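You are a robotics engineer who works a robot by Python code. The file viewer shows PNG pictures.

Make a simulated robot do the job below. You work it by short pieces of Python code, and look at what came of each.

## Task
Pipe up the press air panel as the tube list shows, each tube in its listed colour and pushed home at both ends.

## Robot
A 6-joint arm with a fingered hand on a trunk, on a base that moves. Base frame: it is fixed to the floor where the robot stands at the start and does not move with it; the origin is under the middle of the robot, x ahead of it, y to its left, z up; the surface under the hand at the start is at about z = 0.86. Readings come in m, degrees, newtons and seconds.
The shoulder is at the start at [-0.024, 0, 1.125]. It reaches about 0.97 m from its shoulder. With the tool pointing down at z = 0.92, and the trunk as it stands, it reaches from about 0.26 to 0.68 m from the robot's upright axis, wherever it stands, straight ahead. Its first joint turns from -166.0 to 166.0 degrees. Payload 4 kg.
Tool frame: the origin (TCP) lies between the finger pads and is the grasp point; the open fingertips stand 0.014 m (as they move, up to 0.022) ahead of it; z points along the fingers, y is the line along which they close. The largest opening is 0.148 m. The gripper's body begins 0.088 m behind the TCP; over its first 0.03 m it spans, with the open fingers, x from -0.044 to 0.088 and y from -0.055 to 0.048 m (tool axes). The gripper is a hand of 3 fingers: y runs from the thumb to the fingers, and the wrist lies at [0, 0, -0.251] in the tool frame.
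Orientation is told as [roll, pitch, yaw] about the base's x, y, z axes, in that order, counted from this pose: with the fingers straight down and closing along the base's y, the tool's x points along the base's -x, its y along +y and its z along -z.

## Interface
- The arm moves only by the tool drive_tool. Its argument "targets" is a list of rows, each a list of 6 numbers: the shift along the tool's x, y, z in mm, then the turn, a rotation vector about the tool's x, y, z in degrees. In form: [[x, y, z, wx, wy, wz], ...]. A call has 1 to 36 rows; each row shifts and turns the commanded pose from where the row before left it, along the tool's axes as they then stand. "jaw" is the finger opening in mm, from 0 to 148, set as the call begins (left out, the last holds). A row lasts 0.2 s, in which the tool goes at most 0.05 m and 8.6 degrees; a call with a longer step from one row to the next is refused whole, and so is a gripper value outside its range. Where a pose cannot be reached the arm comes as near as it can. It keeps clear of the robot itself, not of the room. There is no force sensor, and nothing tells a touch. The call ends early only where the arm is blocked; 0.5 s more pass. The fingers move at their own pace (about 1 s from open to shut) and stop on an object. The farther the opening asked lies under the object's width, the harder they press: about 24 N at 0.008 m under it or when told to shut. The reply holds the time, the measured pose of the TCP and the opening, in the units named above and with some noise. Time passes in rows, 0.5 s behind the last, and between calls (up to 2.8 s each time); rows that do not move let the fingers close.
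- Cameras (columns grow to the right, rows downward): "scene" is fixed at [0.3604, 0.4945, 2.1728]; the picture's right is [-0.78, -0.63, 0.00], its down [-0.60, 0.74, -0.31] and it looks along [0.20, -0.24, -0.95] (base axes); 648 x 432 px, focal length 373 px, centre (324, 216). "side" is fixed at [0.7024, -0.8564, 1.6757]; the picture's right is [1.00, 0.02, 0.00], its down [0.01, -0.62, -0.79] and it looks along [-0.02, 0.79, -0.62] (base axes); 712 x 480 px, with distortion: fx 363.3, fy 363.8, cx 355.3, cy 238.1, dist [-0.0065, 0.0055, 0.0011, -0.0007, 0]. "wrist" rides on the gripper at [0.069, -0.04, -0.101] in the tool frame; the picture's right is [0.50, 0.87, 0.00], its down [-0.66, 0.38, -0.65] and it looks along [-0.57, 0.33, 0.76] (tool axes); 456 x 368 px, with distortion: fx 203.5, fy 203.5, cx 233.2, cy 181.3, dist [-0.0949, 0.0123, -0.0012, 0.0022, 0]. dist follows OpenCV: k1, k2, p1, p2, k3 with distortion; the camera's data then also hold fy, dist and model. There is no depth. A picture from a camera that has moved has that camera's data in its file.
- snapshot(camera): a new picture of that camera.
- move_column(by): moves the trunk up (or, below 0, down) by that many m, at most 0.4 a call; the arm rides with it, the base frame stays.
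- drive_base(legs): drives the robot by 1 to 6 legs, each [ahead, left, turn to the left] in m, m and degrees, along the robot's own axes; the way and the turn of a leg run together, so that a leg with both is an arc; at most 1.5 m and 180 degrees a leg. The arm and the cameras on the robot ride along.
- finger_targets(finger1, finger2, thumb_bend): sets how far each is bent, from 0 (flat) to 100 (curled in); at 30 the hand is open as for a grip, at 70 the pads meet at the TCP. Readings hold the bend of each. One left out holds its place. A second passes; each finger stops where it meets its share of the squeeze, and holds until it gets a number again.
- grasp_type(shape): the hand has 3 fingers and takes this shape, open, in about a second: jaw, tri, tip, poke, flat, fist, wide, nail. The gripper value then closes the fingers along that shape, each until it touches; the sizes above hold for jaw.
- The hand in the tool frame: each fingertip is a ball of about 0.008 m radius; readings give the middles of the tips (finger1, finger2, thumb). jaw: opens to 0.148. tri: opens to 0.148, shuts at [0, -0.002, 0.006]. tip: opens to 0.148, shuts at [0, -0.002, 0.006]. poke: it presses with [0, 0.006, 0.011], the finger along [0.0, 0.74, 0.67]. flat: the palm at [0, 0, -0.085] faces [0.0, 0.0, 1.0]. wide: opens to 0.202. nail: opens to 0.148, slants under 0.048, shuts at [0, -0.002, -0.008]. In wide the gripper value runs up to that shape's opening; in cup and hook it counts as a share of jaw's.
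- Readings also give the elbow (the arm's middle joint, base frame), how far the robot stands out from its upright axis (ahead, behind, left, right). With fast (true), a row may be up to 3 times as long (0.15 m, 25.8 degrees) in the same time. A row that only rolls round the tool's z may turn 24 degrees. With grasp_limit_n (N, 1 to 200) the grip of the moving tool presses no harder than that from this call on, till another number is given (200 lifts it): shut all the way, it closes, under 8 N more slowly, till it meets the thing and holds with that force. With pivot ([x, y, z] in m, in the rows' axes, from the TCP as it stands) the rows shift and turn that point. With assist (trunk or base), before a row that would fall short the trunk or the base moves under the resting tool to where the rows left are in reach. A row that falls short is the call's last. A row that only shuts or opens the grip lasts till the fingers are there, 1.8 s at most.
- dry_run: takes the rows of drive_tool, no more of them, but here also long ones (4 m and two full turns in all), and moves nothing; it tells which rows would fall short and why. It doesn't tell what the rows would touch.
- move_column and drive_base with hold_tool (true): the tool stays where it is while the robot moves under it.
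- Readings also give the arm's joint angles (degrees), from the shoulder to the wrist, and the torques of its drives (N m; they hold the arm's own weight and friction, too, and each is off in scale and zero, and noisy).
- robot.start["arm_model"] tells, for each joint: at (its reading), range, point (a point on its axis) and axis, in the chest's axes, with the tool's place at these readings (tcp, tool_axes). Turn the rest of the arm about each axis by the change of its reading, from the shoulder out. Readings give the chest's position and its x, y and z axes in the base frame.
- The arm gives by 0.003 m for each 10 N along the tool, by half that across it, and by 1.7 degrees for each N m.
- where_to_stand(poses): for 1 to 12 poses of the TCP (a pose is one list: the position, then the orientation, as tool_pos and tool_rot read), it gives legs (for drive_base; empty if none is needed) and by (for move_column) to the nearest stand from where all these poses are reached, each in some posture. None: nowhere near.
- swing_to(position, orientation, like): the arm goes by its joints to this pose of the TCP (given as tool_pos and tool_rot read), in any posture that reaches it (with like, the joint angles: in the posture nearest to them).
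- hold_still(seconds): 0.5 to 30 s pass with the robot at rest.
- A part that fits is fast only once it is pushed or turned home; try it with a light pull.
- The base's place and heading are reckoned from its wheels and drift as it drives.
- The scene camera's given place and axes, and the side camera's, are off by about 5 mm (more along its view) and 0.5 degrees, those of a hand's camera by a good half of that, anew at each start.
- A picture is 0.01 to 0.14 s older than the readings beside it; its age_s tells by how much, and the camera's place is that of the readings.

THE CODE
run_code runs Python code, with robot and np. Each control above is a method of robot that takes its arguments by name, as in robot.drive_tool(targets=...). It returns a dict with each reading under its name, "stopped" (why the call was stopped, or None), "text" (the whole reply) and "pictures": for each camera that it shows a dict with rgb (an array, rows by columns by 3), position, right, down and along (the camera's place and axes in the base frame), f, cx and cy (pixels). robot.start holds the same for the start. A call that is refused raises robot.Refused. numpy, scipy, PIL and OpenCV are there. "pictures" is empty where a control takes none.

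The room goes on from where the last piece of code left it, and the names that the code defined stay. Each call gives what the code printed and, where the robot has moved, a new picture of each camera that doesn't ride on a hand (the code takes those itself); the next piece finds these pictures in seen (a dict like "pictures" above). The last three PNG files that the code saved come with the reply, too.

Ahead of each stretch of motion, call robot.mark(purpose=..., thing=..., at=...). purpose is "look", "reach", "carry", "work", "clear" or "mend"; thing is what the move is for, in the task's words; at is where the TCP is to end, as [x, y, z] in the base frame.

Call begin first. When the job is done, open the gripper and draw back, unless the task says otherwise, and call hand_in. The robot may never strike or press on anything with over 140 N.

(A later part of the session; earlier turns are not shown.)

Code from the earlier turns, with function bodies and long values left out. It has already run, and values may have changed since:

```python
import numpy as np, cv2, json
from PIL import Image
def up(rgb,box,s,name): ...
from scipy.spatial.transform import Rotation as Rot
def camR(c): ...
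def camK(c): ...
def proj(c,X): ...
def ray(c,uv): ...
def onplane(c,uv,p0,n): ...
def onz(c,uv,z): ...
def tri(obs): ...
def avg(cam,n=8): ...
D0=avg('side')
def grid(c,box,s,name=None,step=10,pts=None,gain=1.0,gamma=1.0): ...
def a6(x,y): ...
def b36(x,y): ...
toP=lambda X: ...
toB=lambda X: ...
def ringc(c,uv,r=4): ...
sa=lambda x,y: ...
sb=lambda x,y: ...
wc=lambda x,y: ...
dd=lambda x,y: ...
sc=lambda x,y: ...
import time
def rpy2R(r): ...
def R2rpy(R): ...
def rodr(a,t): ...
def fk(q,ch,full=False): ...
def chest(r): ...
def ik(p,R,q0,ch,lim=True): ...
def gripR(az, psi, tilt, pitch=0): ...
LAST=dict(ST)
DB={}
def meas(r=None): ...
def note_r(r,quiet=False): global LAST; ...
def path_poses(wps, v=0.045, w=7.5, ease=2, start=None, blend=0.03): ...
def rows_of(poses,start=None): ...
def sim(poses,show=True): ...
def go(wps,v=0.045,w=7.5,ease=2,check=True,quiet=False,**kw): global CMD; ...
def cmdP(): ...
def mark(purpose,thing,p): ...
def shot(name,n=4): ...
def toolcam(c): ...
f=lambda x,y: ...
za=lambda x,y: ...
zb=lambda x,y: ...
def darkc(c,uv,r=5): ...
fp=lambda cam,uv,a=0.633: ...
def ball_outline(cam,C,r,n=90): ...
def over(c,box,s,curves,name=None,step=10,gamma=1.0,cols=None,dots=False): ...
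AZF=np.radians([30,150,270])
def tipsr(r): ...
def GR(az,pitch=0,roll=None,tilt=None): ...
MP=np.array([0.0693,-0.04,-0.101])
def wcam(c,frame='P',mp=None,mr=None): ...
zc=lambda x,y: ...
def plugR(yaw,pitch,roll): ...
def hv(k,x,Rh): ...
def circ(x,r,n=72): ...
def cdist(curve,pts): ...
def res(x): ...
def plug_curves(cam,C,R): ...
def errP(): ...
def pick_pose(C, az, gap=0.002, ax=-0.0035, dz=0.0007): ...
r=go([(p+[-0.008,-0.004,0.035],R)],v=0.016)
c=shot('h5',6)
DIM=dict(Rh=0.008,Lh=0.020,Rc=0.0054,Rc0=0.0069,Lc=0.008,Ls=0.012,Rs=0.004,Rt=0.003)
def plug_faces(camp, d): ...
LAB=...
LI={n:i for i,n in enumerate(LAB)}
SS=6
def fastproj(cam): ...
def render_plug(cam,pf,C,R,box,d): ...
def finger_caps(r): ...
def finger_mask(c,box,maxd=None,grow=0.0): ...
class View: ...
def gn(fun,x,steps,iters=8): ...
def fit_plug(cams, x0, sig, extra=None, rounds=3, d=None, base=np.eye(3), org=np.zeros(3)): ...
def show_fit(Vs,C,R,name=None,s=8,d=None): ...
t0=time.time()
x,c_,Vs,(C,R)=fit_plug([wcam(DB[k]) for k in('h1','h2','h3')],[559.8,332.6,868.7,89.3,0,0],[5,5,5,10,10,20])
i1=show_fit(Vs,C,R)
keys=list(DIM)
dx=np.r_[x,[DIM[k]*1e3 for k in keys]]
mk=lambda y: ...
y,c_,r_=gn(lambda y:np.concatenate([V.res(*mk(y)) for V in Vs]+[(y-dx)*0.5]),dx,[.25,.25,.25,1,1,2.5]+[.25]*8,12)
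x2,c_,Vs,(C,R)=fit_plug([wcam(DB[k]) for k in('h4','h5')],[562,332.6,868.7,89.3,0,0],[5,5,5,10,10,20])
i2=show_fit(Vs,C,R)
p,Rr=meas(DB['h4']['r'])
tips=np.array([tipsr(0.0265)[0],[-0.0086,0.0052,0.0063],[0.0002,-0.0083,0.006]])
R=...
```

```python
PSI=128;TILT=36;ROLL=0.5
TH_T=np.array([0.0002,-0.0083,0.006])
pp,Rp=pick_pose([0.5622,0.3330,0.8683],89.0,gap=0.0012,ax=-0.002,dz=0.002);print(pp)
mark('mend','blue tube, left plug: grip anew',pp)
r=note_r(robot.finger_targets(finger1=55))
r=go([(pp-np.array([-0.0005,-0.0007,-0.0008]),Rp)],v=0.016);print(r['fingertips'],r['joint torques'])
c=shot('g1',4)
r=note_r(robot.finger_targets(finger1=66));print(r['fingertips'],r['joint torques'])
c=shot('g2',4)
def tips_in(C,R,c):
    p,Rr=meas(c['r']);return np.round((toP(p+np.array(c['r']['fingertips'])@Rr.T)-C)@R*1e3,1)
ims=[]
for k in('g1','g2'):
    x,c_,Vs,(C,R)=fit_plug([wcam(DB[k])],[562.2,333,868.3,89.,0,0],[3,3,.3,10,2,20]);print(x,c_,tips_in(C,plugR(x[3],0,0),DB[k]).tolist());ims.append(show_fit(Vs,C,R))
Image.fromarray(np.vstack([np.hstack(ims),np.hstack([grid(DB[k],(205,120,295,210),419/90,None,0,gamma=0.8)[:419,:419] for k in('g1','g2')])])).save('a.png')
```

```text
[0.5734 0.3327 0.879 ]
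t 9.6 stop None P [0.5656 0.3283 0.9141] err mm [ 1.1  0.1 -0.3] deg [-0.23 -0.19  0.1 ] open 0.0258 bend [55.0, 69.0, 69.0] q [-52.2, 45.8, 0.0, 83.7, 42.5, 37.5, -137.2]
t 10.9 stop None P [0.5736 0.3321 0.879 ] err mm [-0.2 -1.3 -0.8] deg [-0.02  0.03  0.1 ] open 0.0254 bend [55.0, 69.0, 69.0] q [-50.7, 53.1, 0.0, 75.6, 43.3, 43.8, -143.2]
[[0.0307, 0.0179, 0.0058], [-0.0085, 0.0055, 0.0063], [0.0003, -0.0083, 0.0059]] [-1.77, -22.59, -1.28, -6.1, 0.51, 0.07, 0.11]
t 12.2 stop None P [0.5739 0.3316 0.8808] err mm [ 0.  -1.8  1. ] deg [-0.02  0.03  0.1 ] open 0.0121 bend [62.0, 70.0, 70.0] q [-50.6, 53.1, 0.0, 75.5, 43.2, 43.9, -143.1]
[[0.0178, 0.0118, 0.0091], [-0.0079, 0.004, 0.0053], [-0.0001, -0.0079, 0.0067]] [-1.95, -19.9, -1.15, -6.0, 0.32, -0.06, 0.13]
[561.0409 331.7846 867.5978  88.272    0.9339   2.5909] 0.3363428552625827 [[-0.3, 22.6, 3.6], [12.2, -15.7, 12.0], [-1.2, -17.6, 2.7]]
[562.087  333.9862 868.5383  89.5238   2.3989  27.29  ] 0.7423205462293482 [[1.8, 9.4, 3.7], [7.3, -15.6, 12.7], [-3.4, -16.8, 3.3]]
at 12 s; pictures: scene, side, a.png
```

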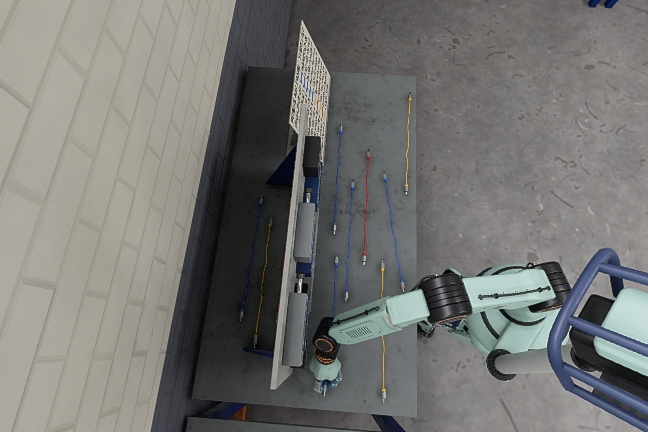

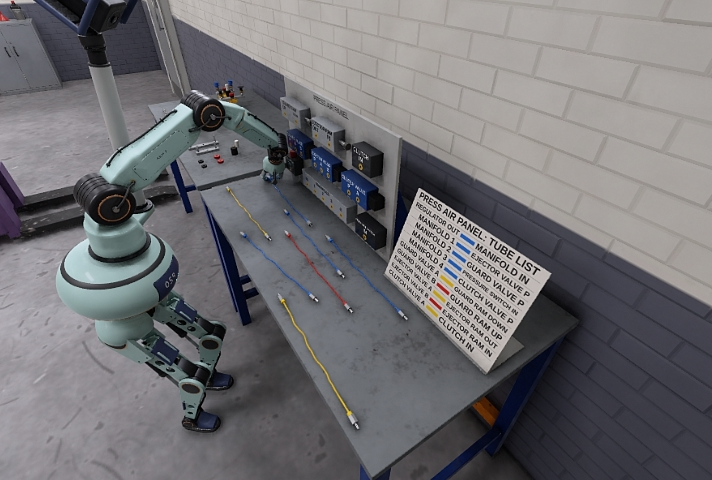

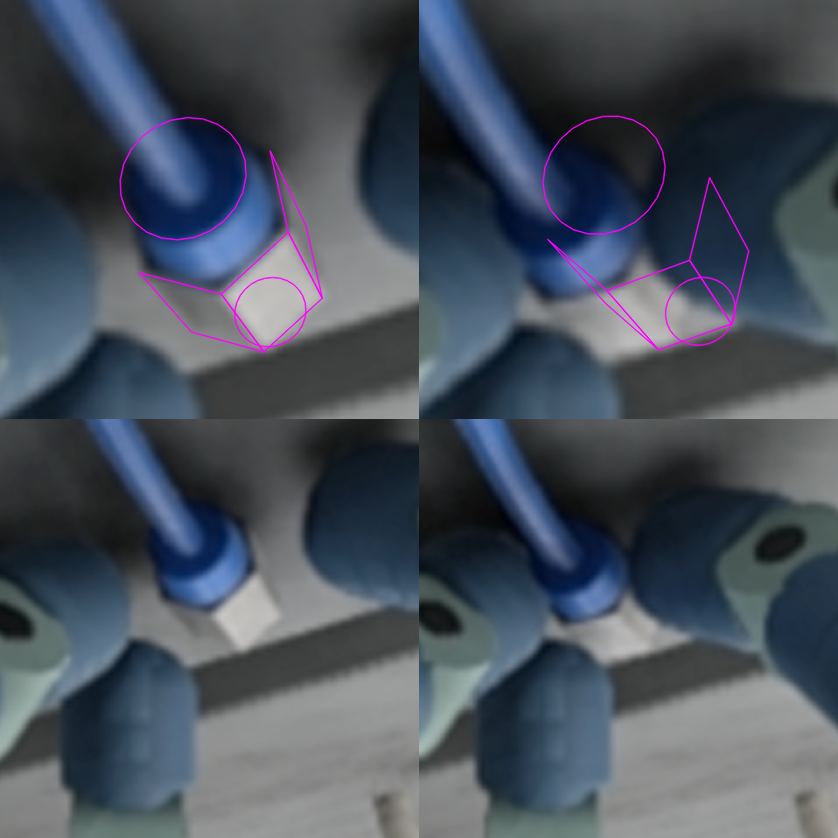

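```python
cg=wcam(DB['g2']);best=[]
for da in(2,4):
  for db in(0,3):
    for yaw in(80,90,100):
      for roll in(0,30):
        x,c_,Vs,(C,R)=fit_plug([cg],[562.2+da,333+db,868.3,yaw,0,roll],[3,3,1,15,4,40],rounds=2);best.append((c_,x,Vs,C,R))
best.sort(key=lambda t:t[0])
for b in best[:5]: print(round(b[0],3),b[1],tips_in(b[3],plugR(b[1][3],0,0),DB['g2']).tolist())
i1=grid(DB['g2'],(215,130,285,190),12,None,5,gamma=0.7)
i2=np.vstack([show_fit(*best[0][2:])[30:390],show_fit(*best[1][2:])[30:390]])
Image.fromarray(np.hstack([i1,i2])).save('a.png')
```

```text
0.543 [567.7327 336.2025 867.7794  86.6426   0.9765  19.9679] [[-1.2, 15.0, 4.5], [5.5, -9.8, 13.5], [-5.1, -11.5, 4.0]]
0.551 [567.0248 332.9994 868.8742  86.3757   0.6123  18.281 ] [[2.0, 14.5, 3.4], [8.8, -10.2, 12.4], [-1.8, -12.0, 2.9]]
0.555 [567.675  335.9785 867.802   86.1865   1.0832  18.5944] [[-1.1, 14.9, 4.5], [5.8, -9.7, 13.4], [-4.8, -11.5, 4.0]]
0.558 [567.2486 334.7596 868.3663  86.89     1.0478  20.9882] [[0.4, 14.6, 3.9], [6.9, -10.2, 12.9], [-3.7, -11.8, 3.4]]
0.56 [567.3384 335.1057 868.2335  88.8893   1.5852  28.1788] [[0.5, 14.6, 4.1], [6.2, -10.3, 13.0], [-4.4, -11.6, 3.6]]
at 12 s; pictures: a.png
```

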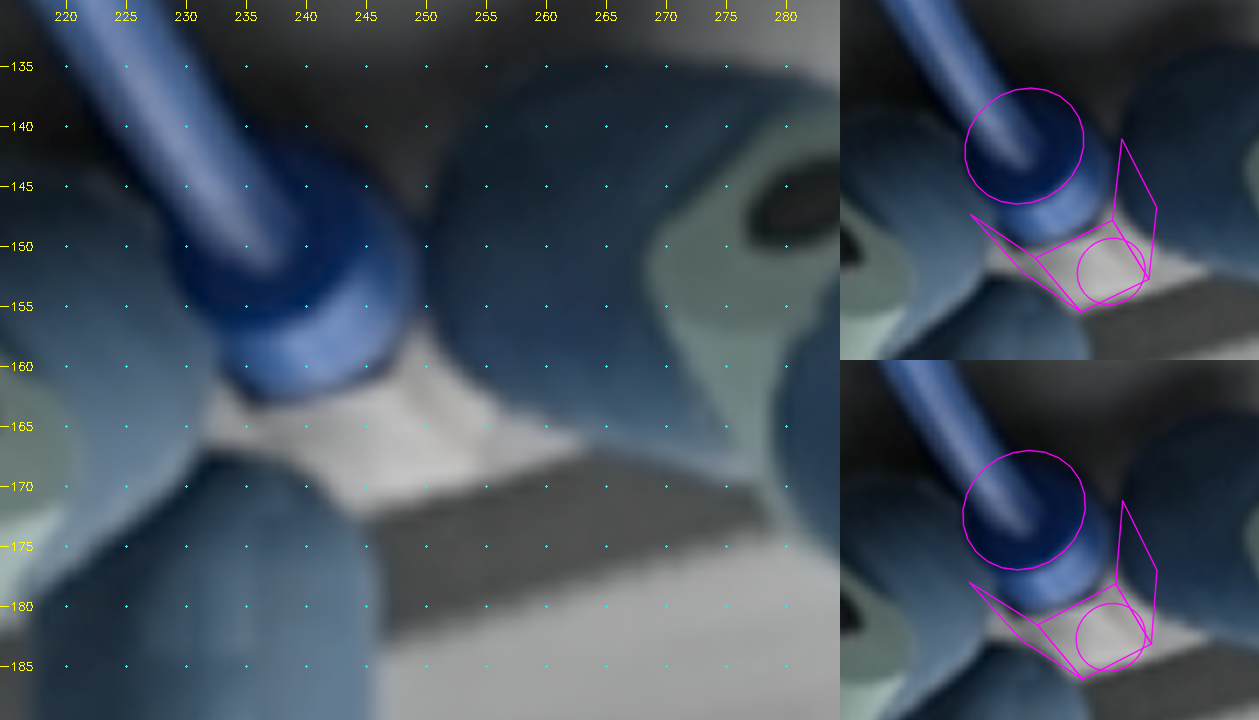

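```python
mark('carry','blue tube, first plug to REGULATOR OUT',[0.59,0.225,0.95])
p,R=cmdP()
r=go([(p+[-0.006,-0.004,0.032],R)],v=0.016);print(r['fingertips'],r['opening'])
c=shot('g3',6);i1=grid(DB['g2'],(210,120,290,200),7,None,gamma=0.7);i2=grid(c,(210,120,290,200),7,None,gamma=0.7)
Image.fromarray(np.hstack([i1,i2])).save('a.png')
```

```text
t 13.7 stop None P [0.5678 0.3284 0.9116] err mm [-0.  -0.9 -0.2] deg [-0.02  0.03  0.1 ] open 0.0016 bend [69.0, 70.0, 70.0] q [-50.8, 48.8, 0.0, 78.2, 42.2, 44.9, -141.5]
[[0.0084, 0.0054, 0.0064], [-0.0068, 0.0054, 0.0059], [-0.0003, -0.0079, 0.0061]] 0.0016
at 14 s; pictures: scene, side, a.png
```

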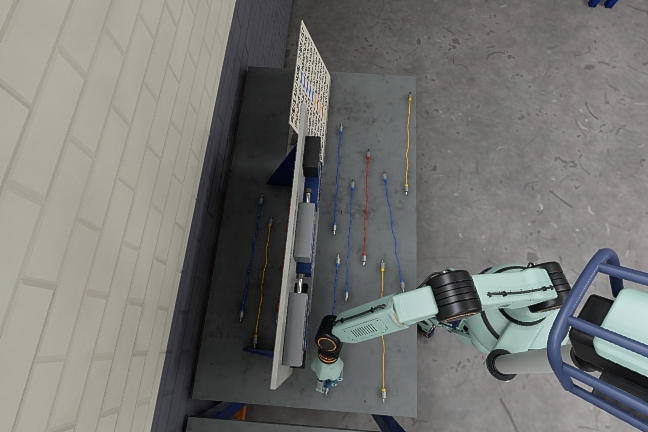

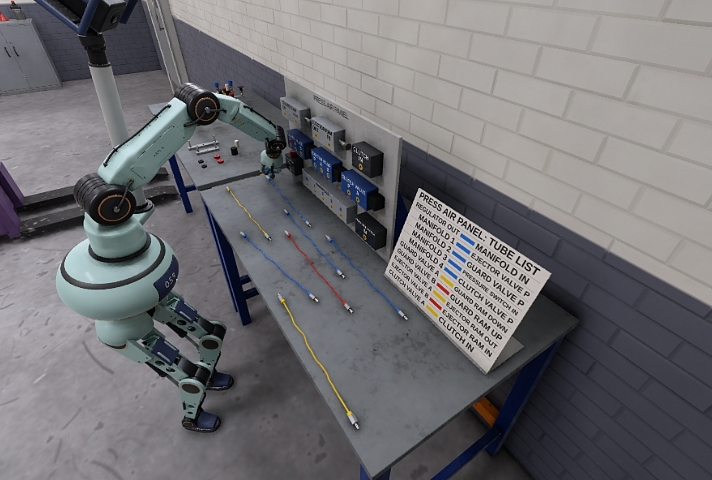

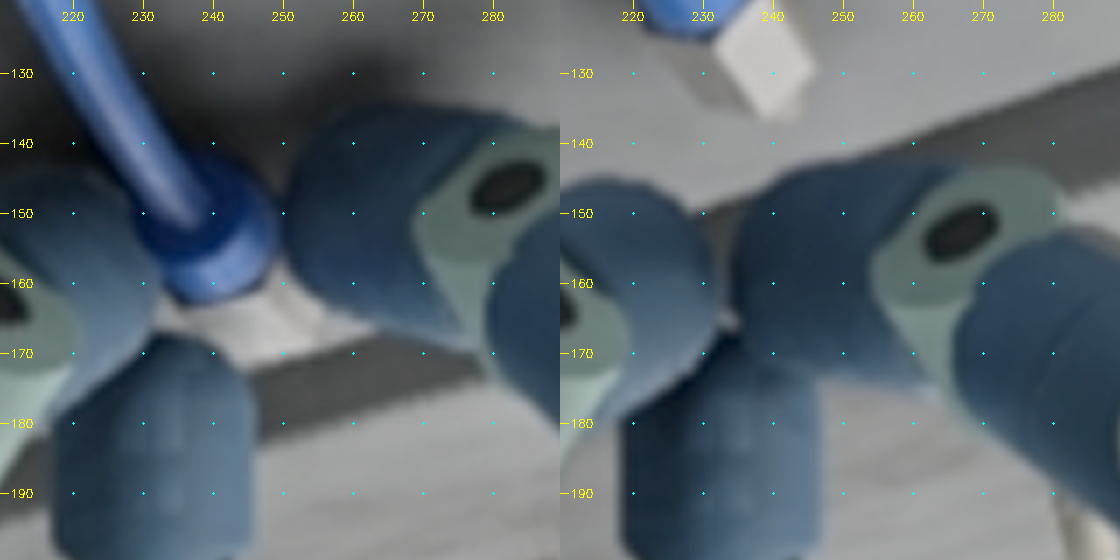

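```python
mark('mend','blue tube, left plug: change the grip',cmdP()[0])
r=note_r(robot.finger_targets(finger1=55,finger2=55,thumb_bend=100));print(r['fingertips'])
c=shot('g4',6);grid(c,(60,60,400,330),3.2,'a.png',20)
x,c_,Vs,(C,R)=fit_plug([wcam(DB['g4'])],[566,334,868.3,88.,0,0],[5,5,.3,10,2,30]);print(x,c_);show_fit(Vs,C,R,'b.png')
```

```text
t 14.9 stop None P [0.568  0.3283 0.9116] err mm [ 0.1 -1.  -0.2] deg [-0.02  0.03  0.1 ] open 0.0376 bend [55.0, 56.0, 100.0] q [-50.7, 48.9, 0.0, 78.2, 42.2, 44.9, -141.5]
[[0.0307, 0.0167, 0.006], [-0.0302, 0.0163, 0.0059], [-0.0003, 0.0268, -0.0351]]
[563.5325 334.4302 868.4334  88.635   -0.69     1.1532] 0.21493873021623527
at 15 s; pictures: scene, side, a.png, b.png
```

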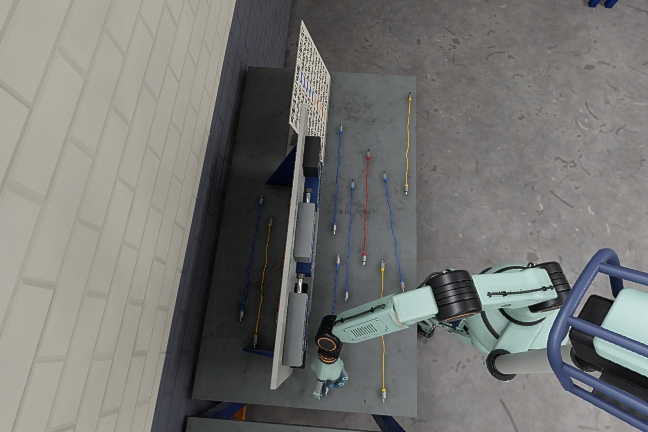

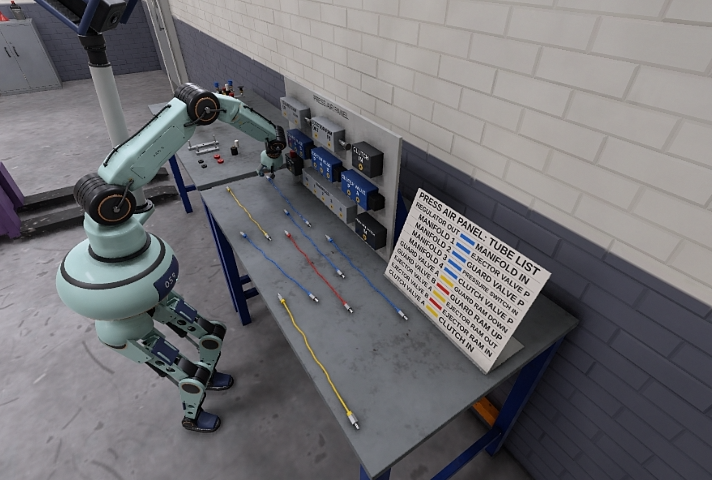

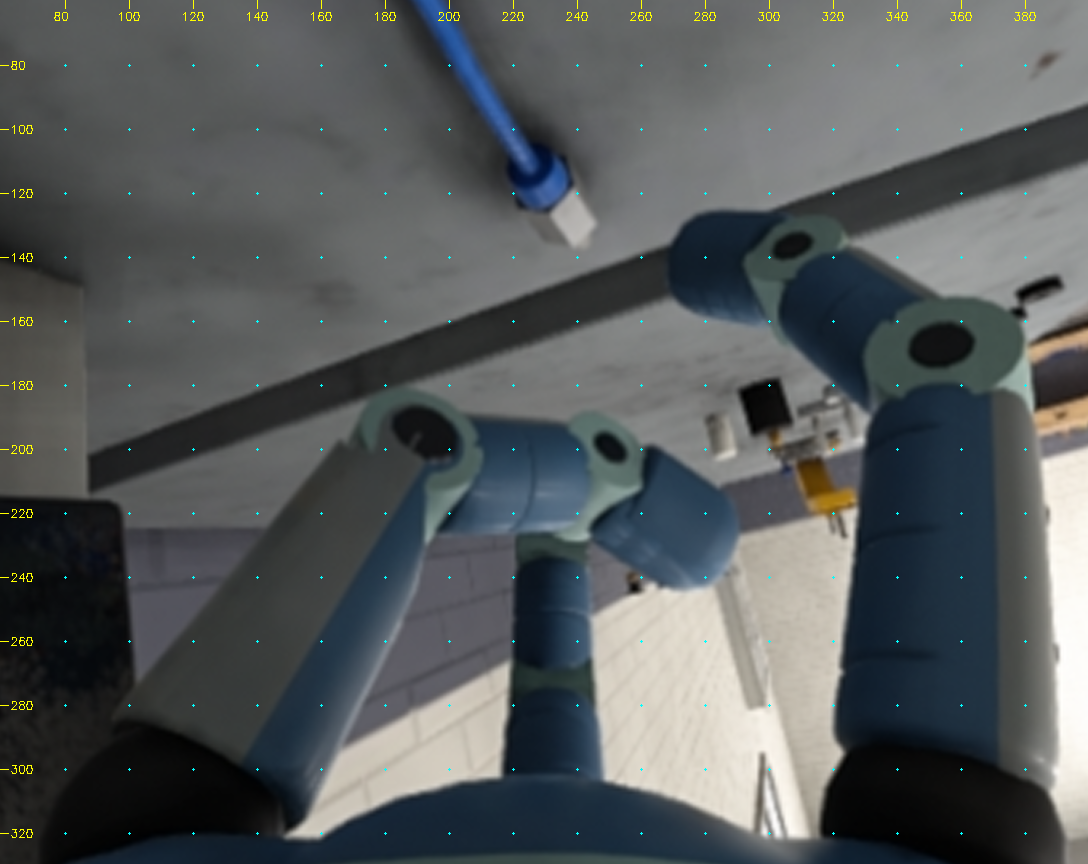

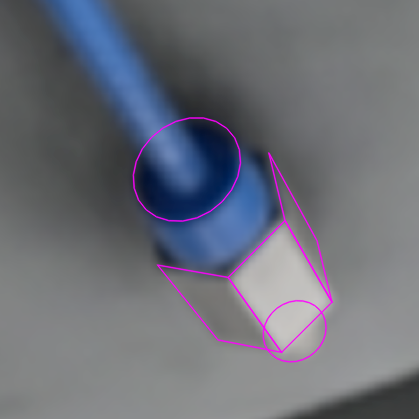

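```python
PSI=90;TILT=25;ROLL=0
GP=np.array([0,0.009,0.007])
def finger_caps(r):
    caps=[]
    for t,az,b in zip(np.array(r['fingertips']),AZF,r.get('bend',[60]*3)):
        e=np.array([np.cos(az),np.sin(az),0]);rr=t@e
        dip=e*(0.024+(rr-0.008)*0.75)+[0,0,-0.012+t[2]-0.006];pip=e*(0.045+(rr-0.008)*0.42)+[0,0,-0.041]
        if b>90: dip=e*-0.005+[0,0,-0.029];pip=e*0.026+[0,0,-0.040]
        caps+=[(t,dip,0.0088),(dip,pip,0.0098),(pip,e*0.036+[0,0,-0.088],0.011)]
    return caps
def pick_pose(C,az,ax=0.008,dz=0.002,tilt=None):
    Rz=Rot.from_euler('z',az,degrees=True).as_matrix();R=GR(az,tilt=tilt)
    return np.array(C)+Rz@np.array([ax,0,dz])-R@GP,R
pp,Rp=pick_pose([0.5635,0.3344,0.8684],88.6);print(pp)
mark('mend','blue tube, left plug: grip anew',pp)
r=note_r(robot.finger_targets(finger1=60,finger2=60))
e0=np.array([-0.0003,-0.0008,-0.0008])
r=go([(pp-e0+[0,0,0.018],Rp),(pp-e0,Rp)],v=0.014);print(r['fingertips'],r['joint torques'])
c=shot('k1',4)
x,c_,Vs,(C,R)=fit_plug([wcam(c)],[563.5,334.4,868.4,88.6,0,0],[3,3,.3,10,2,20]);print(x,c_,tips_in(C,plugR(x[3],0,0),c).tolist())
Image.fromarray(np.hstack([show_fit(Vs,C,R),grid(c,(170,100,310,240),3,None,0,gamma=0.8)[:419]])).save('a.png')
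```

```text
[0.5634 0.3313 0.8729]
t 16.0 stop None P [0.568  0.3283 0.9116] err mm [ 0.1 -1.  -0.2] deg [-0.02  0.03  0.1 ] open 0.0377 bend [60.0, 60.0, 100.0] q [-50.7, 48.9, 0.0, 78.2, 42.2, 44.9, -141.5]
t 18.2 stop None P [0.5642 0.332  0.8737] err mm [ 0.5 -0.1 -0. ] deg [ 0.  0. -0.] open 0.0378 bend [60.0, 60.0, 100.0] q [-54.7, 52.2, 0.0, 74.6, 25.7, 42.5, -87.5]
[[0.0226, 0.0126, 0.0051], [-0.0237, 0.0137, 0.0053], [0.0003, 0.0292, -0.038]] [-1.99, -22.35, -1.17, -6.31, 0.38, -0.11, 0.12]
[564.028  334.5609 867.8366  87.4366  -0.4153  -2.7991] 0.23474893878027014 [[10.6, 22.6, 6.6], [12.6, -23.7, 6.8], [7.9, 0.2, 52.6]]
at 18 s; pictures: scene, side, a.png
```

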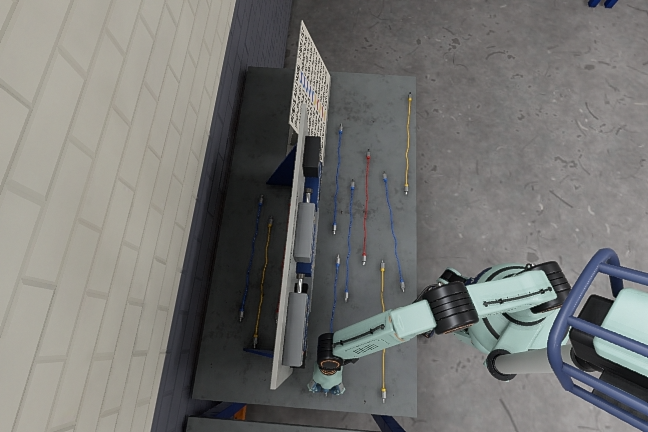

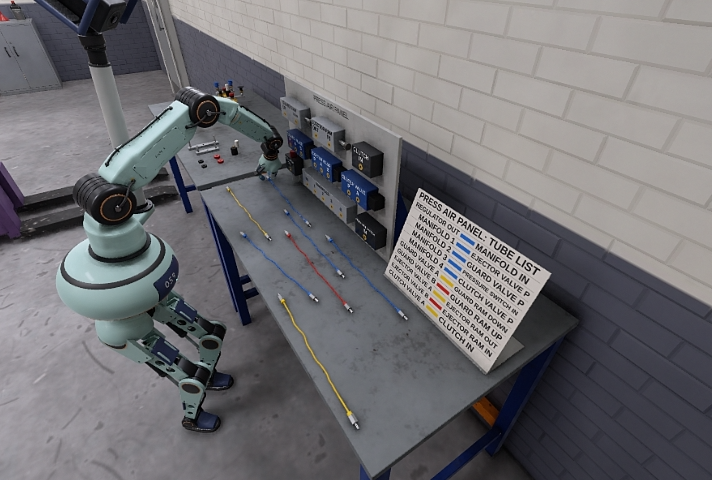

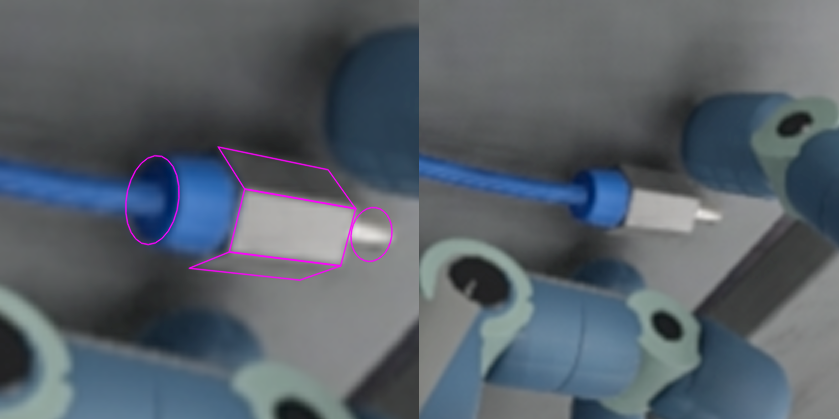

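```python
p,R=cmdP()
r=go([(p+[-0.0003,0,-0.0018],R)])
r=note_r(robot.finger_targets(finger1=70,finger2=70));print(r['fingertips'],r['joint torques'])
c=shot('k2',4)
x,c_,Vs,(C,R)=fit_plug([wcam(c)],[563.5,334.4,868.2,88.6,0,0],[3,3,.3,10,2,20]);print(x,c_,tips_in(C,plugR(x[3],0,0),c).tolist());i1=show_fit(Vs,C,R)
mark('carry','blue tube, first plug to REGULATOR OUT',[0.59,0.225,0.95])
p,R=cmdP()
r=go([(p+[-0.006,-0.004,0.032],R)],v=0.016);print(r['fingertips'],r['opening'])
c=shot('k3',6)
Image.fromarray(np.hstack([i1]+[grid(DB[k],(190,110,295,215),4,None,0,gamma=0.8)[:419] for k in('k2','k3')])).save('a.png')
```

```text
t 18.7 stop None P [0.5643 0.3316 0.8716] err mm [ 0.9 -0.5 -0.3] deg [-0.  -0.1 -0. ] open 0.0375 bend [60.0, 60.0, 100.0] q [-54.7, 52.3, 0.0, 74.6, 25.7, 42.4, -87.6]
t 19.8 stop None P [0.5629 0.3316 0.8769] err mm [-0.6 -0.5  5. ] deg [ 0.2 -0.2  0.1] open 0.0399 bend [64.0, 64.0, 100.0] q [-54.6, 52.0, 0.0, 74.6, 26.0, 42.5, -87.7]
[[0.0144, 0.0081, 0.0104], [-0.0135, 0.0082, 0.0094], [0.0003, 0.0292, -0.038]] [-0.22, -16.19, -1.24, -3.36, -0.62, -0.02, 0.11]
[564.1272 334.358  867.9924  90.5651  -0.6501  13.2389] 0.29453511314333847 [[9.5, 15.3, 2.9], [8.3, -12.6, 3.9], [7.5, 1.4, 55.7]]
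t 21.0 stop None P [0.5564 0.3275 0.9035] err mm [-1.1 -0.6 -0.4] deg [-0.  -0.1  0.1] open 0.042 bend [65.0, 65.0, 100.0] q [-54.8, 48.2, 0.0, 77.0, 24.9, 43.8, -86.3]
[[0.0136, 0.003, 0.0102], [-0.0142, 0.0051, 0.01], [0.0003, 0.0292, -0.038]] 0.042
at 21 s; pictures: scene, side, a.png
```

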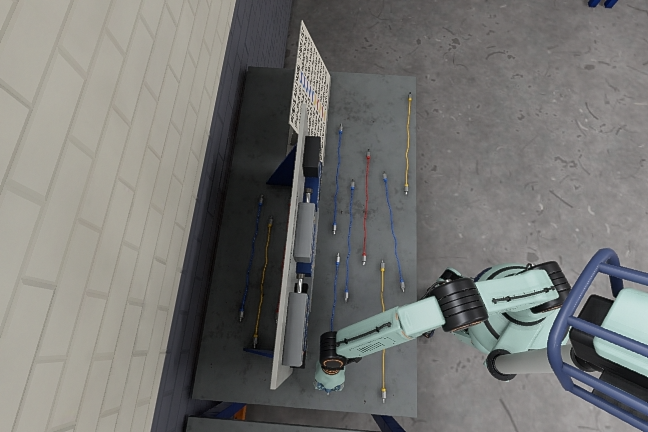

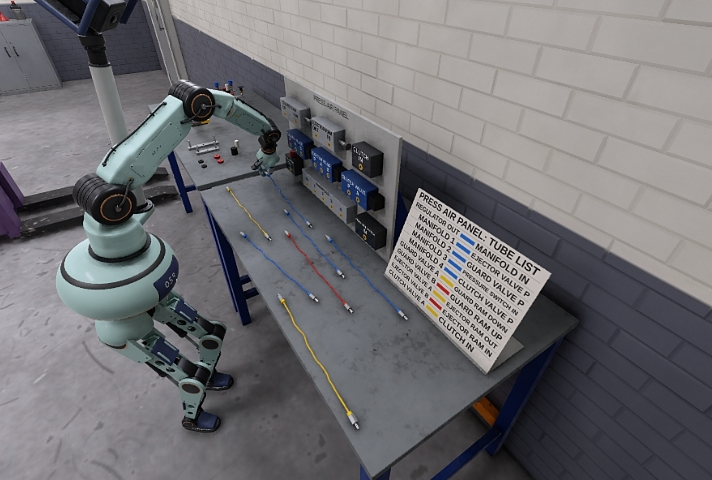

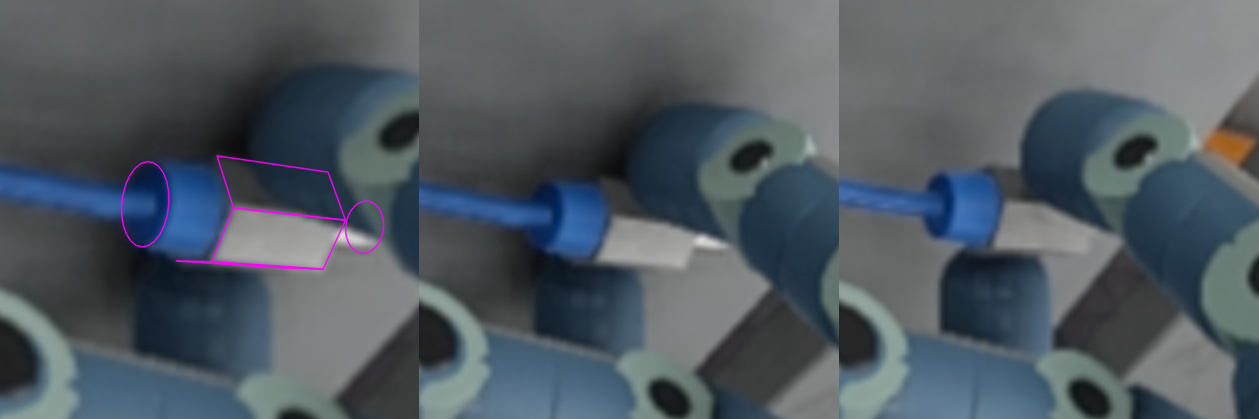

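```python
def hand_fit(c,x0=None,starts=None,verbose=True):
    # plug pose in the tool frame; parameters in the nominal plug axes at the pinch centre
    t=wcam(c,'T');tips=np.array(c['r']['fingertips']);G=(tips[0]+tips[1])/2;B=GR(0).T
    G0=np.array([0,0.004,0.010]);gl=(G-G0)@B*1e3
    out=[]
    for s_ in (starts or ([x0] if x0 is not None else [[-8,gl[1],dz,0,pt,ro] for dz in(-3,) for pt in(-8,0,8) for ro in(-15,0,15)])):
        def extra(C,R): 
            v=(G0+np.array([0.5*G[0],0,0])-C)@R*1e3
            return np.array([v[1]/0.5*3, np.degrees(np.arcsin(R[0,0]))/3*3])
        x,c_,Vs,(C,R)=fit_plug([t],s_,[6,3,5,20,30,60],extra=extra,rounds=2,base=B,org=G0);out.append((c_,x,Vs,C,R))
    out.sort(key=lambda o:o[0])
    if verbose:
        for o in out[:4]:print(round(o[0],3),np.round(o[1],1),'tip',np.round((o[3]+o[4][:,0]*0.032-G0)@B*1e3,1))
    return out[0]
o=hand_fit(DB['k3']);i1=show_fit(*o[2:]);i2=grid(DB['k3'],(205,135,275,185),419/50,None,5,gamma=0.7)
Image.fromarray(np.hstack([i1,i2[:419]])).save('a.png')
```

```text
0.385 [-8.7 -1.3 -3.9  6.4  2.7 10.3] tip [23.1  2.2 -2.4]
0.387 [-8.4 -1.5 -4.   6.8  3.4 10.6] tip [23.3  2.3 -2.2]
0.39 [-8.4 -1.5 -4.   7.4  2.9 10.6] tip [23.3  2.6 -2.4]
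0.393 [-8.4 -1.6 -4.1  7.1  2.9 10.6] tip [23.3  2.4 -2.5]
at 21 s; pictures: a.png
```

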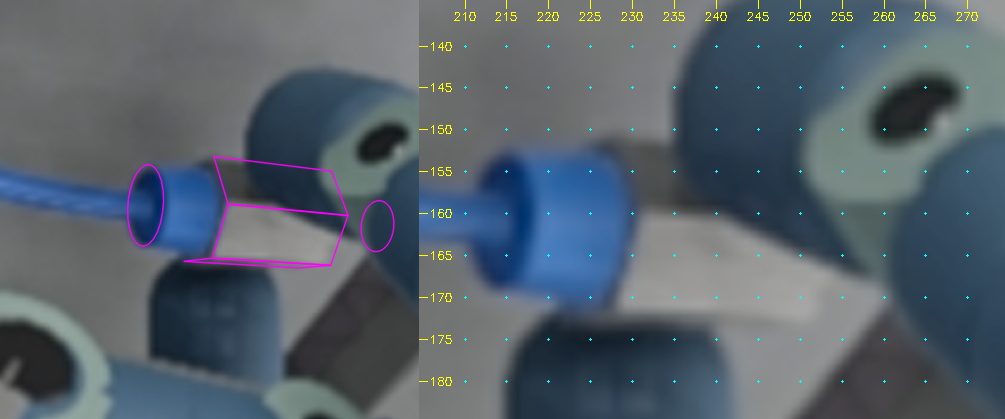

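```python
ZT=0.8608
BOX={'table':(.27,.985,-.877,.41,.80,ZT),'table2':(.27,.985,.46,1.7,.80,ZT),'panel':(.678,.692,-.408,.31,.86,1.298),'reg':(.632,.68,.18,.28,.92,1.0),'knob':(.64,.672,.215,.255,1.0,1.03),
'man':(.632,.68,-.222,.116,.92,.995),'ps':(.632,.68,-.389,-.276,.92,.985),'mid':(.632,.68,-.37,.236,1.045,1.115),'top':(.632,.68,-.353,.26,1.165,1.237),'wall':(1.0,1.2,-3,3,0,3)}
def d_box(X,b):
    lo=np.array(b[0::2]);hi=np.array(b[1::2]);q=np.maximum(lo-X,X-hi)
    return np.linalg.norm(np.maximum(q,0),axis=1)+np.minimum(q.max(1),0)
def d_seg2(P,A,B):
    d=B-A;t=np.clip((P-A)@d/(d@d),0,1);return np.linalg.norm(P-A-t[:,None]*d,axis=1)
GH=1.10
def d_obs(X):
    D={k:d_box(X,b) for k,b in BOX.items()}
    az=X[:,[0,2]]
    D['sign']=np.hypot(d_seg2(az,np.array([.633,.86]),np.array([.745,1.142])),np.maximum(0,np.maximum(-.865-X[:,1],X[:,1]+.438)))-0.002
    A,B=np.array([.69,GH]),np.array([.843,.86]);n=np.array([GH-.86,.153]);n/=np.linalg.norm(n)
    dt=np.where(((az-A)@n<0)&(az[:,0]>.69),0,np.minimum(d_seg2(az,A,B),d_seg2(az,A,np.array([.69,.86]))))
    for nm,b in(('gusL',.258),('gusR',-.343)): D[nm]=np.hypot(dt,np.maximum(0,abs(X[:,1]-b)-.005))
    return D
def hand_spheres(r):
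    S=[]
    for A,B,rad in finger_caps(r):
        for s_ in np.linspace(0,1,4):S.append(np.r_[A+(B-A)*s_,rad-0.0008])
    nf=len(S)
    for z in(-0.105,-0.125):
        for a in np.radians(np.arange(30,390,60)):S.append([0.030*np.cos(a),0.030*np.sin(a),z,0.020])
    for z in(-0.15,-0.18,-0.21):S.append([0,0,z,0.040])
    S+=[[0,0,-0.251,0.055],list(MP+[0.004,-0.002,-0.008])+[0.021],[0.05,-0.029,-0.125,0.015]]
    return np.array(S),nf
def clearance(poses,qs=None,r=None,ch=None,show=True):
    S,nf=hand_spheres(r or LAST);worst={}
    for i,(p,R) in enumerate(poses):
        X=toP(p+S[:,:3]@R.T);rad=S[:,3];nm=['finger']*nf+['hand']*(len(S)-nf)
        if qs is not None:
            _,_,pts,_=fk(qs[i],ch or chest(LAST),True);pts=toP(pts)
            u=np.linspace(0,1,8)[:,None];X=np.vstack([X,pts[1]+(pts[2]-pts[1])*u,pts[2]+(pts[4]-pts[2])*u]);rad=np.r_[rad,[0.075]*8,np.linspace(0.07,0.05,8)];nm+=['arm']*16
        nm=np.array(nm)
        for k,d in d_obs(X).items():
            d=d-rad
            for g in('finger','hand','arm'):
                if (nm==g).any():
                    m=d[nm==g].min()
                    if m<worst.get((g,k),(0.03,))[0]:worst[(g,k)]=(m,i)
    if show:print('clear mm:',{g+'-'+k:(round(float(m)*1e3),i) for (g,k),(m,i) in worst.items()})
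    return worst
def plan(wps,v=0.045,w=7.5,ease=2,r=None,dry=True):
    poses=path_poses(wps,v,w,ease);qs,es=sim(poses);wc_=clearance(poses,qs,r)
    ok=es.max()<0.002 and all(m>(-0.003 if g=='finger' else 0.003) for (g,k),(m,i) in wc_.items())
    if dry:
        t=robot.dry_run(targets=rows_of(poses[:36]))['text'].split('\n')[0]
        if 'every row' not in t:print(t);ok=False
    return ok
PORT={'REG':(.6317,.2365,.942),'M_IN':(.6315,.0762,.942),'M1':(.6315,.011,.942),'M2':(.6317,-.0538,.942),'M3':(.6318,-.1189,.942),'M4':(.6319,-.1838,.942),'PS':(.632,-.3323,.942),
'GV_P':(.632,.2046,1.062),'GV_A':(.632,.1565,1.062),'GV_B':(.632,.1084,1.062),'EV_P':(.632,-.0054,1.062),'EV_A':(.632,-.0535,1.062),'EV_B':(.632,-.1015,1.062),'CV_P':(.632,-.256,1.062),'CV_A':(.632,-.304,1.062),
'GR_UP':(.633,.2276,1.182),'GR_DN':(.633,.1271,1.182),'ER_OUT':(.633,-.028,1.182),'ER_IN':(.633,-.128,1.182),'CL_IN':(.633,-.3036,1.182)}
PORT={k:np.array(v) for k,v in PORT.items()}
def ins_pose(tipP,C,Rp,az=0,pitch=0):
    # tool pose that puts the held plug's stem tip at tipP, pointing into the panel; keeps the hand unrolled
    d=Rp[:,0];dn=GR(0)@d
    yaw=np.degrees(np.arctan2(dn[1],dn[0]));pt=np.degrees(np.arcsin(dn[2]))
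    R=Rot.from_euler('ZY',[az,-pitch],degrees=True).as_matrix()@Rot.from_euler('ZY',[yaw,-pt],degrees=True).as_matrix().T@GR(0)
    return np.array(tipP)-R@(C+d*(DIM['Lh']+DIM['Ls'])),R
HC,HR=o[3],o[4]
pi_,Ri=ins_pose(PORT['REG']-[0.022,0,0],HC,HR);print(pi_)
wps=[(np.array([0.553,0.275,0.94]),GR(35)),(pi_,Ri)]
if plan(wps):
    r=go(wps);print(r['fingertips'])
    c=shot('r1',8);cw=wcam(c)
    o=hand_fit(c);i1=show_fit(*o[2:])
    over(cw,(0,0,456,368),2.4,[proj(cw,p+circ(0,0.01)) for p in PORT.values() if (p-cw['position'])@cw['along']>0.3*np.linalg.norm(p-cw['position'])],'a.png',20);Image.fromarray(i1).save('b.png')
```

```text
[0.5792 0.2377 0.9532]
n 15 maxerr 0.0 qmin [-61.  34.   0.  78. -34.  19. -85.] qmax [-55.  48.   0.  98.  25.  43.  57.] dq [ 1.  2.  0.  4. 10.  4. 17.]
clear mm: {'finger-table': (28, 0), 'hand-mid': (28, 0), 'finger-reg': (29, 4)}
t 24.6 stop None P [0.5789 0.2369 0.9529] err mm [-0.3 -0.9 -0.3] deg [-0.02 -0.17 -0.07] open 0.042 bend [65.0, 65.0, 100.0] q [-60.5, 36.7, 0.0, 91.2, -34.6, 33.5, 57.7]
[[0.0136, 0.003, 0.0102], [-0.0136, 0.0044, 0.0103], [0.0003, 0.0292, -0.038]]
0.297 [-10.   -0.9  -3.3   6.6   2.9  10.8] tip [21.7  2.8 -1.7]
0.299 [-9.9 -0.9 -3.3  7.2  3.5 10.4] tip [21.8  3.1 -1.3]
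0.299 [-10.3  -0.9  -3.2   5.9   1.8  10.2] tip [21.5  2.4 -2.2]
0.3 [-9.9 -1.  -3.4  6.7  3.  10.2] tip [21.9  2.8 -1.7]
at 25 s; pictures: scene, side, a.png, b.png
```

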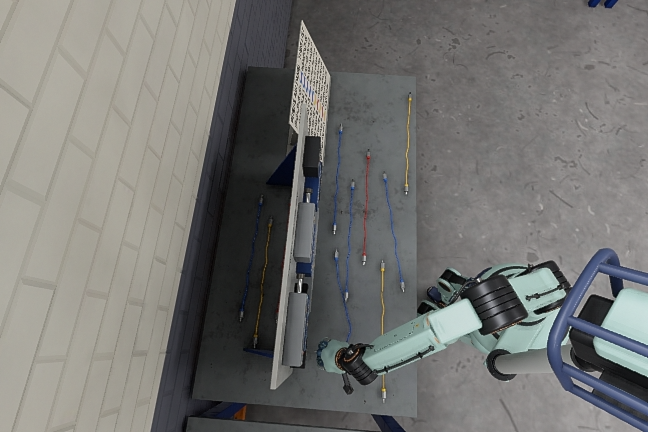

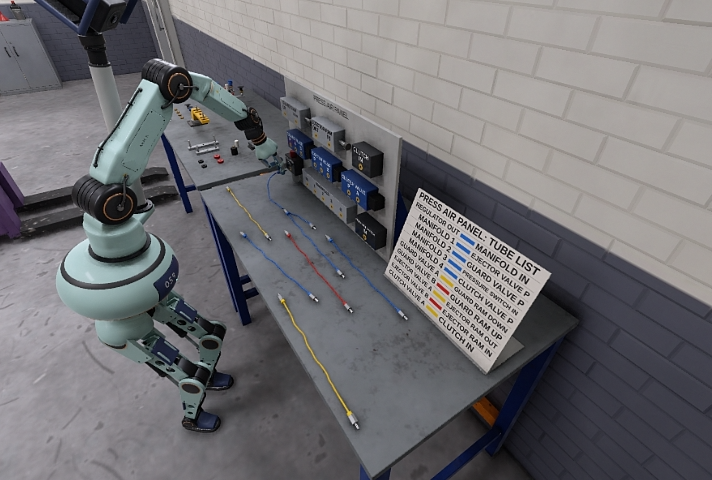

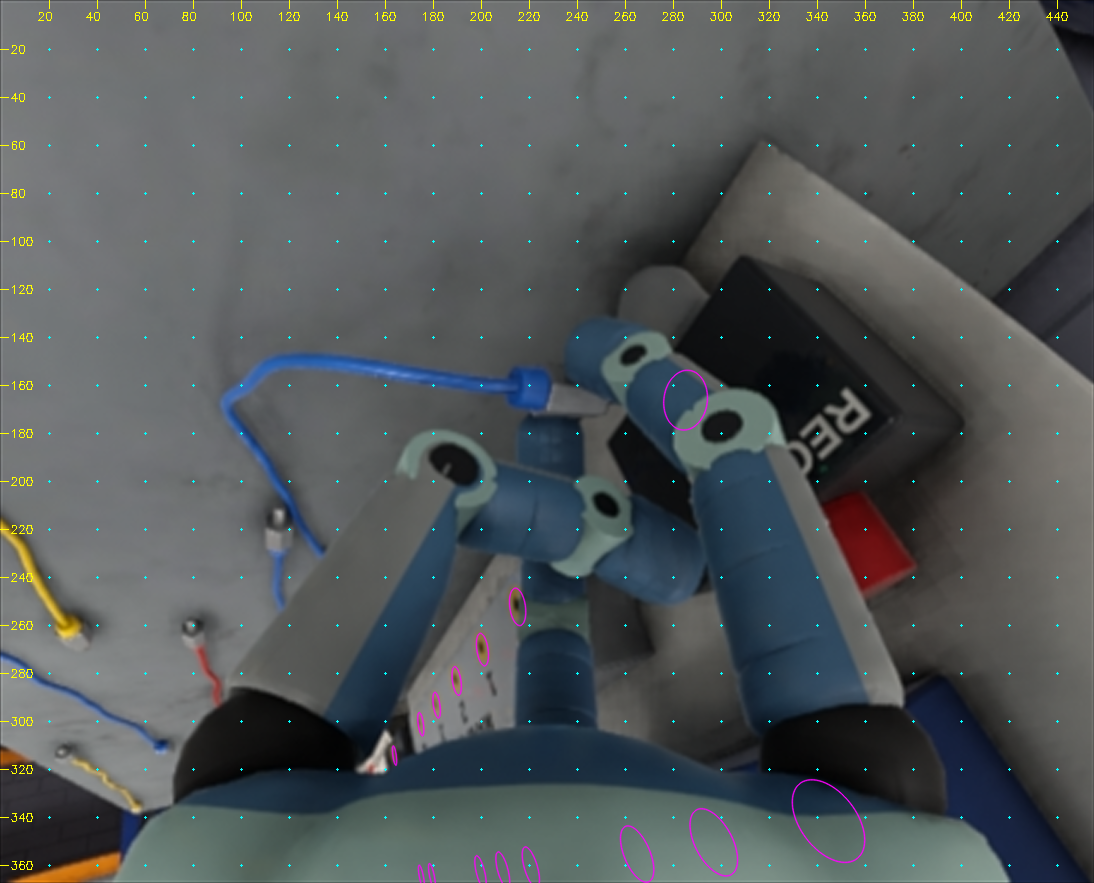

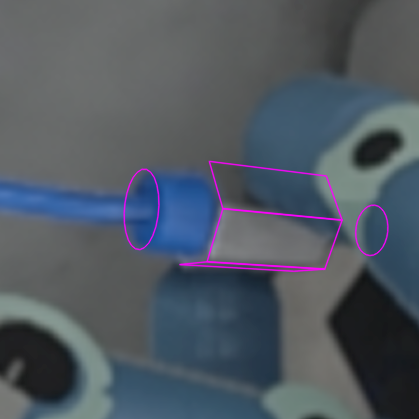

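```python
RO,RI=0.0100,0.0052
def ring_fit(cam,P,blur=0.75,Ro=None,Ri=None,maxshift=None,fitR=False):
    # fits the image position of a port's yellow ring; returns (uv, quality)
    Ro=Ro or RO;Ri=Ri or RI;pf=fastproj(cam);H,Wd=cam['rgb'].shape[:2]
    v=P-cam['position'];dist=np.linalg.norm(v)
    if v@cam['along']<0.45*dist or v[0]<0.12*dist:return None
    uo=pf(P+circ(0,Ro,40));uc=pf(P[None])[0];pad=4
    lo=np.maximum(np.floor(uo.min(0)).astype(int)-pad,1);hi=np.minimum(np.ceil(uo.max(0)).astype(int)+pad,[Wd-1,H-1])
    if (hi-lo<8).any():return None
    img=cam['rgb'][lo[1]:hi[1],lo[0]:hi[0]].astype(np.float32);box=(lo[0],lo[1],*(hi-lo));h,w=img.shape[:2]
    y=(img[...,0]+img[...,1])/2-img[...,2];use=np.ones((h,w),bool)
    if 'r' in cam:
        use=~finger_mask(cam,box,None,0.0015);yy,xx=np.mgrid[lo[1]:hi[1],lo[0]:hi[0]];use&=yy<298+((xx-232)/125.)**2*28
    use&=~((img[...,2]-img[...,0]>25)&(np.median(img[...,2]-img[...,0])<8))
    def A_(x):
        L=np.zeros((h*SS,w*SS),np.uint8)
        for rad,l in((Ro+(x[2] if fitR else 0)*1e-3,1),(Ri+(x[3] if fitR else 0)*1e-3,2)):
            cv2.fillPoly(L,[np.round(((pf(P+circ(0,rad,40))+x[:2]-lo+.5)*SS-.5)*16).astype(np.int32)],l,cv2.LINE_8,4)
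        A=np.dstack([cv2.resize((L==l).astype(np.float32),(w,h),interpolation=cv2.INTER_AREA) for l in range(3)])
        return cv2.GaussianBlur(A,(0,0),blur)
    A0=A_(np.zeros(4));full=np.abs(cv2.contourArea(uo.astype(np.float32)))*(1-(Ri/Ro)**2);vis=A0[...,1][use].sum()/full
    if vis<0.3:return None
    def fun(x,ret=False):
        M=A_(x)[use];col=np.linalg.solve(M.T@M+1e-3*np.eye(3),M.T@y[use])
        if ret:return col
        r=(y[use]-M@col)/5;return r/np.sqrt(np.sqrt(1+r*r/4))
    ms=maxshift or 3
    g=[(np.sum(fun(np.array([i,j,0,0.]))**2),i,j) for i in np.linspace(-ms,ms,5) for j in np.linspace(-ms,ms,5)];_,i,j=min(g)
    x,c,r=gn(fun,[i,j,0,0.][:4 if fitR else 2],[.25,.25,.2,.2][:4 if fitR else 2]);col=fun(x,True)
    if col[1]-col[0]<25:return None
    return dict(uv=uc+x[:2],d=x[:2],vis=vis,cost=c/len(r),con=col[1]-col[0],dist=dist,x=x,size=np.sqrt(full))
def pcam(c):
    t={k:c[k] for k in('rgb','f','cx','cy','fy','dist') if k in c};t['position']=toP(c['position'])
    for k in('right','down','along'):t[k]=toP(c[k])
    return t
RF={}
for nm in DB:
    cw=wcam(DB[nm])
    for k,Pp in PORT.items():
        f_=ring_fit(cw,Pp,maxshift=6 if np.linalg.norm(Pp-cw['position'])<0.16 else 2)
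        if f_:RF[nm,k]=f_;print(nm,k,np.round(f_['d'],2),'vis %.2f cost %.2f con %d dist %.3f'%(f_['vis'],f_['cost'],f_['con'],f_['dist']))
for nm,k in[('h1','REG'),('start','GR_UP'),('start','GR_DN')]:print(ring_fit(wcam(DB[nm]),PORT[k],maxshift=4,fitR=True)['x'])
Ds=pcam(D0)
for k,Pp in PORT.items():
    f_=ring_fit(Ds,Pp,maxshift=1.5,blur=0.6)
    if f_:RF['side',k]=f_;print(k,np.round(f_['d'],2),end='; ')
```

```text
start REG [-0.49  0.33] vis 1.05 cost 0.35 con 67 dist 0.593
start M_IN [0.01 0.58] vis 1.01 cost 0.21 con 54 dist 0.590
start M1 [-0.03  0.77] vis 1.06 cost 0.26 con 57 dist 0.601
start M2 [0.05 0.74] vis 1.03 cost 0.20 con 61 dist 0.619
start M3 [0.15 0.77] vis 1.03 cost 0.19 con 60 dist 0.643
start M4 [0.12 0.88] vis 1.05 cost 0.28 con 68 dist 0.672
start GV_P [-0.15  0.12] vis 1.03 cost 5.54 con 69 dist 0.493
start GV_A [-0.1  0.1] vis 1.03 cost 5.83 con 61 dist 0.489
start GV_B [0.02 0.36] vis 1.03 cost 5.39 con 64 dist 0.490
start EV_P [0.04 0.54] vis 1.03 cost 5.77 con 69 dist 0.512
start EV_A [0.09 0.68] vis 1.04 cost 6.40 con 75 dist 0.528
start EV_B [0.24 0.69] vis 1.03 cost 6.31 con 76 dist 0.548
start GR_UP [-0.36 -0.31] vis 1.02 cost 0.29 con 61 dist 0.413
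start GR_DN [-0.07 -0.04] vis 1.03 cost 0.23 con 65 dist 0.405
start ER_OUT [0.12 0.39] vis 1.02 cost 0.31 con 68 dist 0.440
h1 REG [6.26 2.7 ] vis 0.39 cost 2.03 con 77 dist 0.141
k3 REG [ 7.35 -2.47] vis 0.87 cost 2.27 con 74 dist 0.152
r1 M_IN [-0.24 -0.85] vis 0.73 cost 1.09 con 47 dist 0.281
r1 M1 [ 0.08 -0.75] vis 1.02 cost 0.41 con 63 dist 0.338
r1 M2 [ 0.05 -0.34] vis 1.04 cost 0.44 con 60 dist 0.398
r1 M3 [ 0.   -0.08] vis 0.93 cost 0.43 con 53 dist 0.459
[ 9.1987  3.063  -0.7036 -1.1463]
[-0.3321 -0.3035  0.1202 -3.9852]
[-0.0529 -0.0674  0.1623 -4.3888]
REG [0.24 0.  ]; M_IN [0.1  0.01]; M1 [0.02 0.  ]; M2 [-0.11  0.03]; M3 [-0.06  0.17]; M4 [-0.08  0.02]; PS [-0.07  0.54]; GV_A [-3.43  3.76]; EV_A [0.05 0.26]; EV_B [0.08 0.14]; CV_A [-2.5  -1.78]; GR_UP [ 0.37 -0.06]; GR_DN [0.13 0.08]; ER_OUT [ 0.09 -0.06]; ER_IN [-1.46 -1.23]; CL_IN [0. 0.];
at 25 s; pictures: none, as the robot has not moved
```

```python
ims=[]
for nm in('h1','k3','h5','g4'):
    cw=wcam(DB[nm]);u=proj(cw,PORT['REG'])[0];print(nm,u,cw['position'])
    ims.append(over(cw,(0,u[1]-45,60,u[1]+45),5,[proj(cw,PORT['REG']+circ(0,0.01)),proj(cw,PORT['REG']+circ(0,0.005))],None,10,gamma=0.8)[:449])
Image.fromarray(np.hstack(ims)).save('a.png')
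cw=wcam(DB['r1']);over(cw,(150,235,235,325),10,[proj(cw,PORT[k]+circ(0,0.01)) for k in('M_IN','M1','M2','M3','M4')],'b.png',dots=True)
```

```text
h1 [ -3.1141 175.4602] [0.5076 0.2186 1.0054]
k3 [ 58.0574 307.5673] [0.4852 0.2502 0.978 ]
h5 [-14.0139 240.9377] [0.5196 0.2151 0.9555]
g4 [-28.4218 259.6033] [0.5358 0.2095 0.9495]
at 25 s; pictures: a.png, b.png
```

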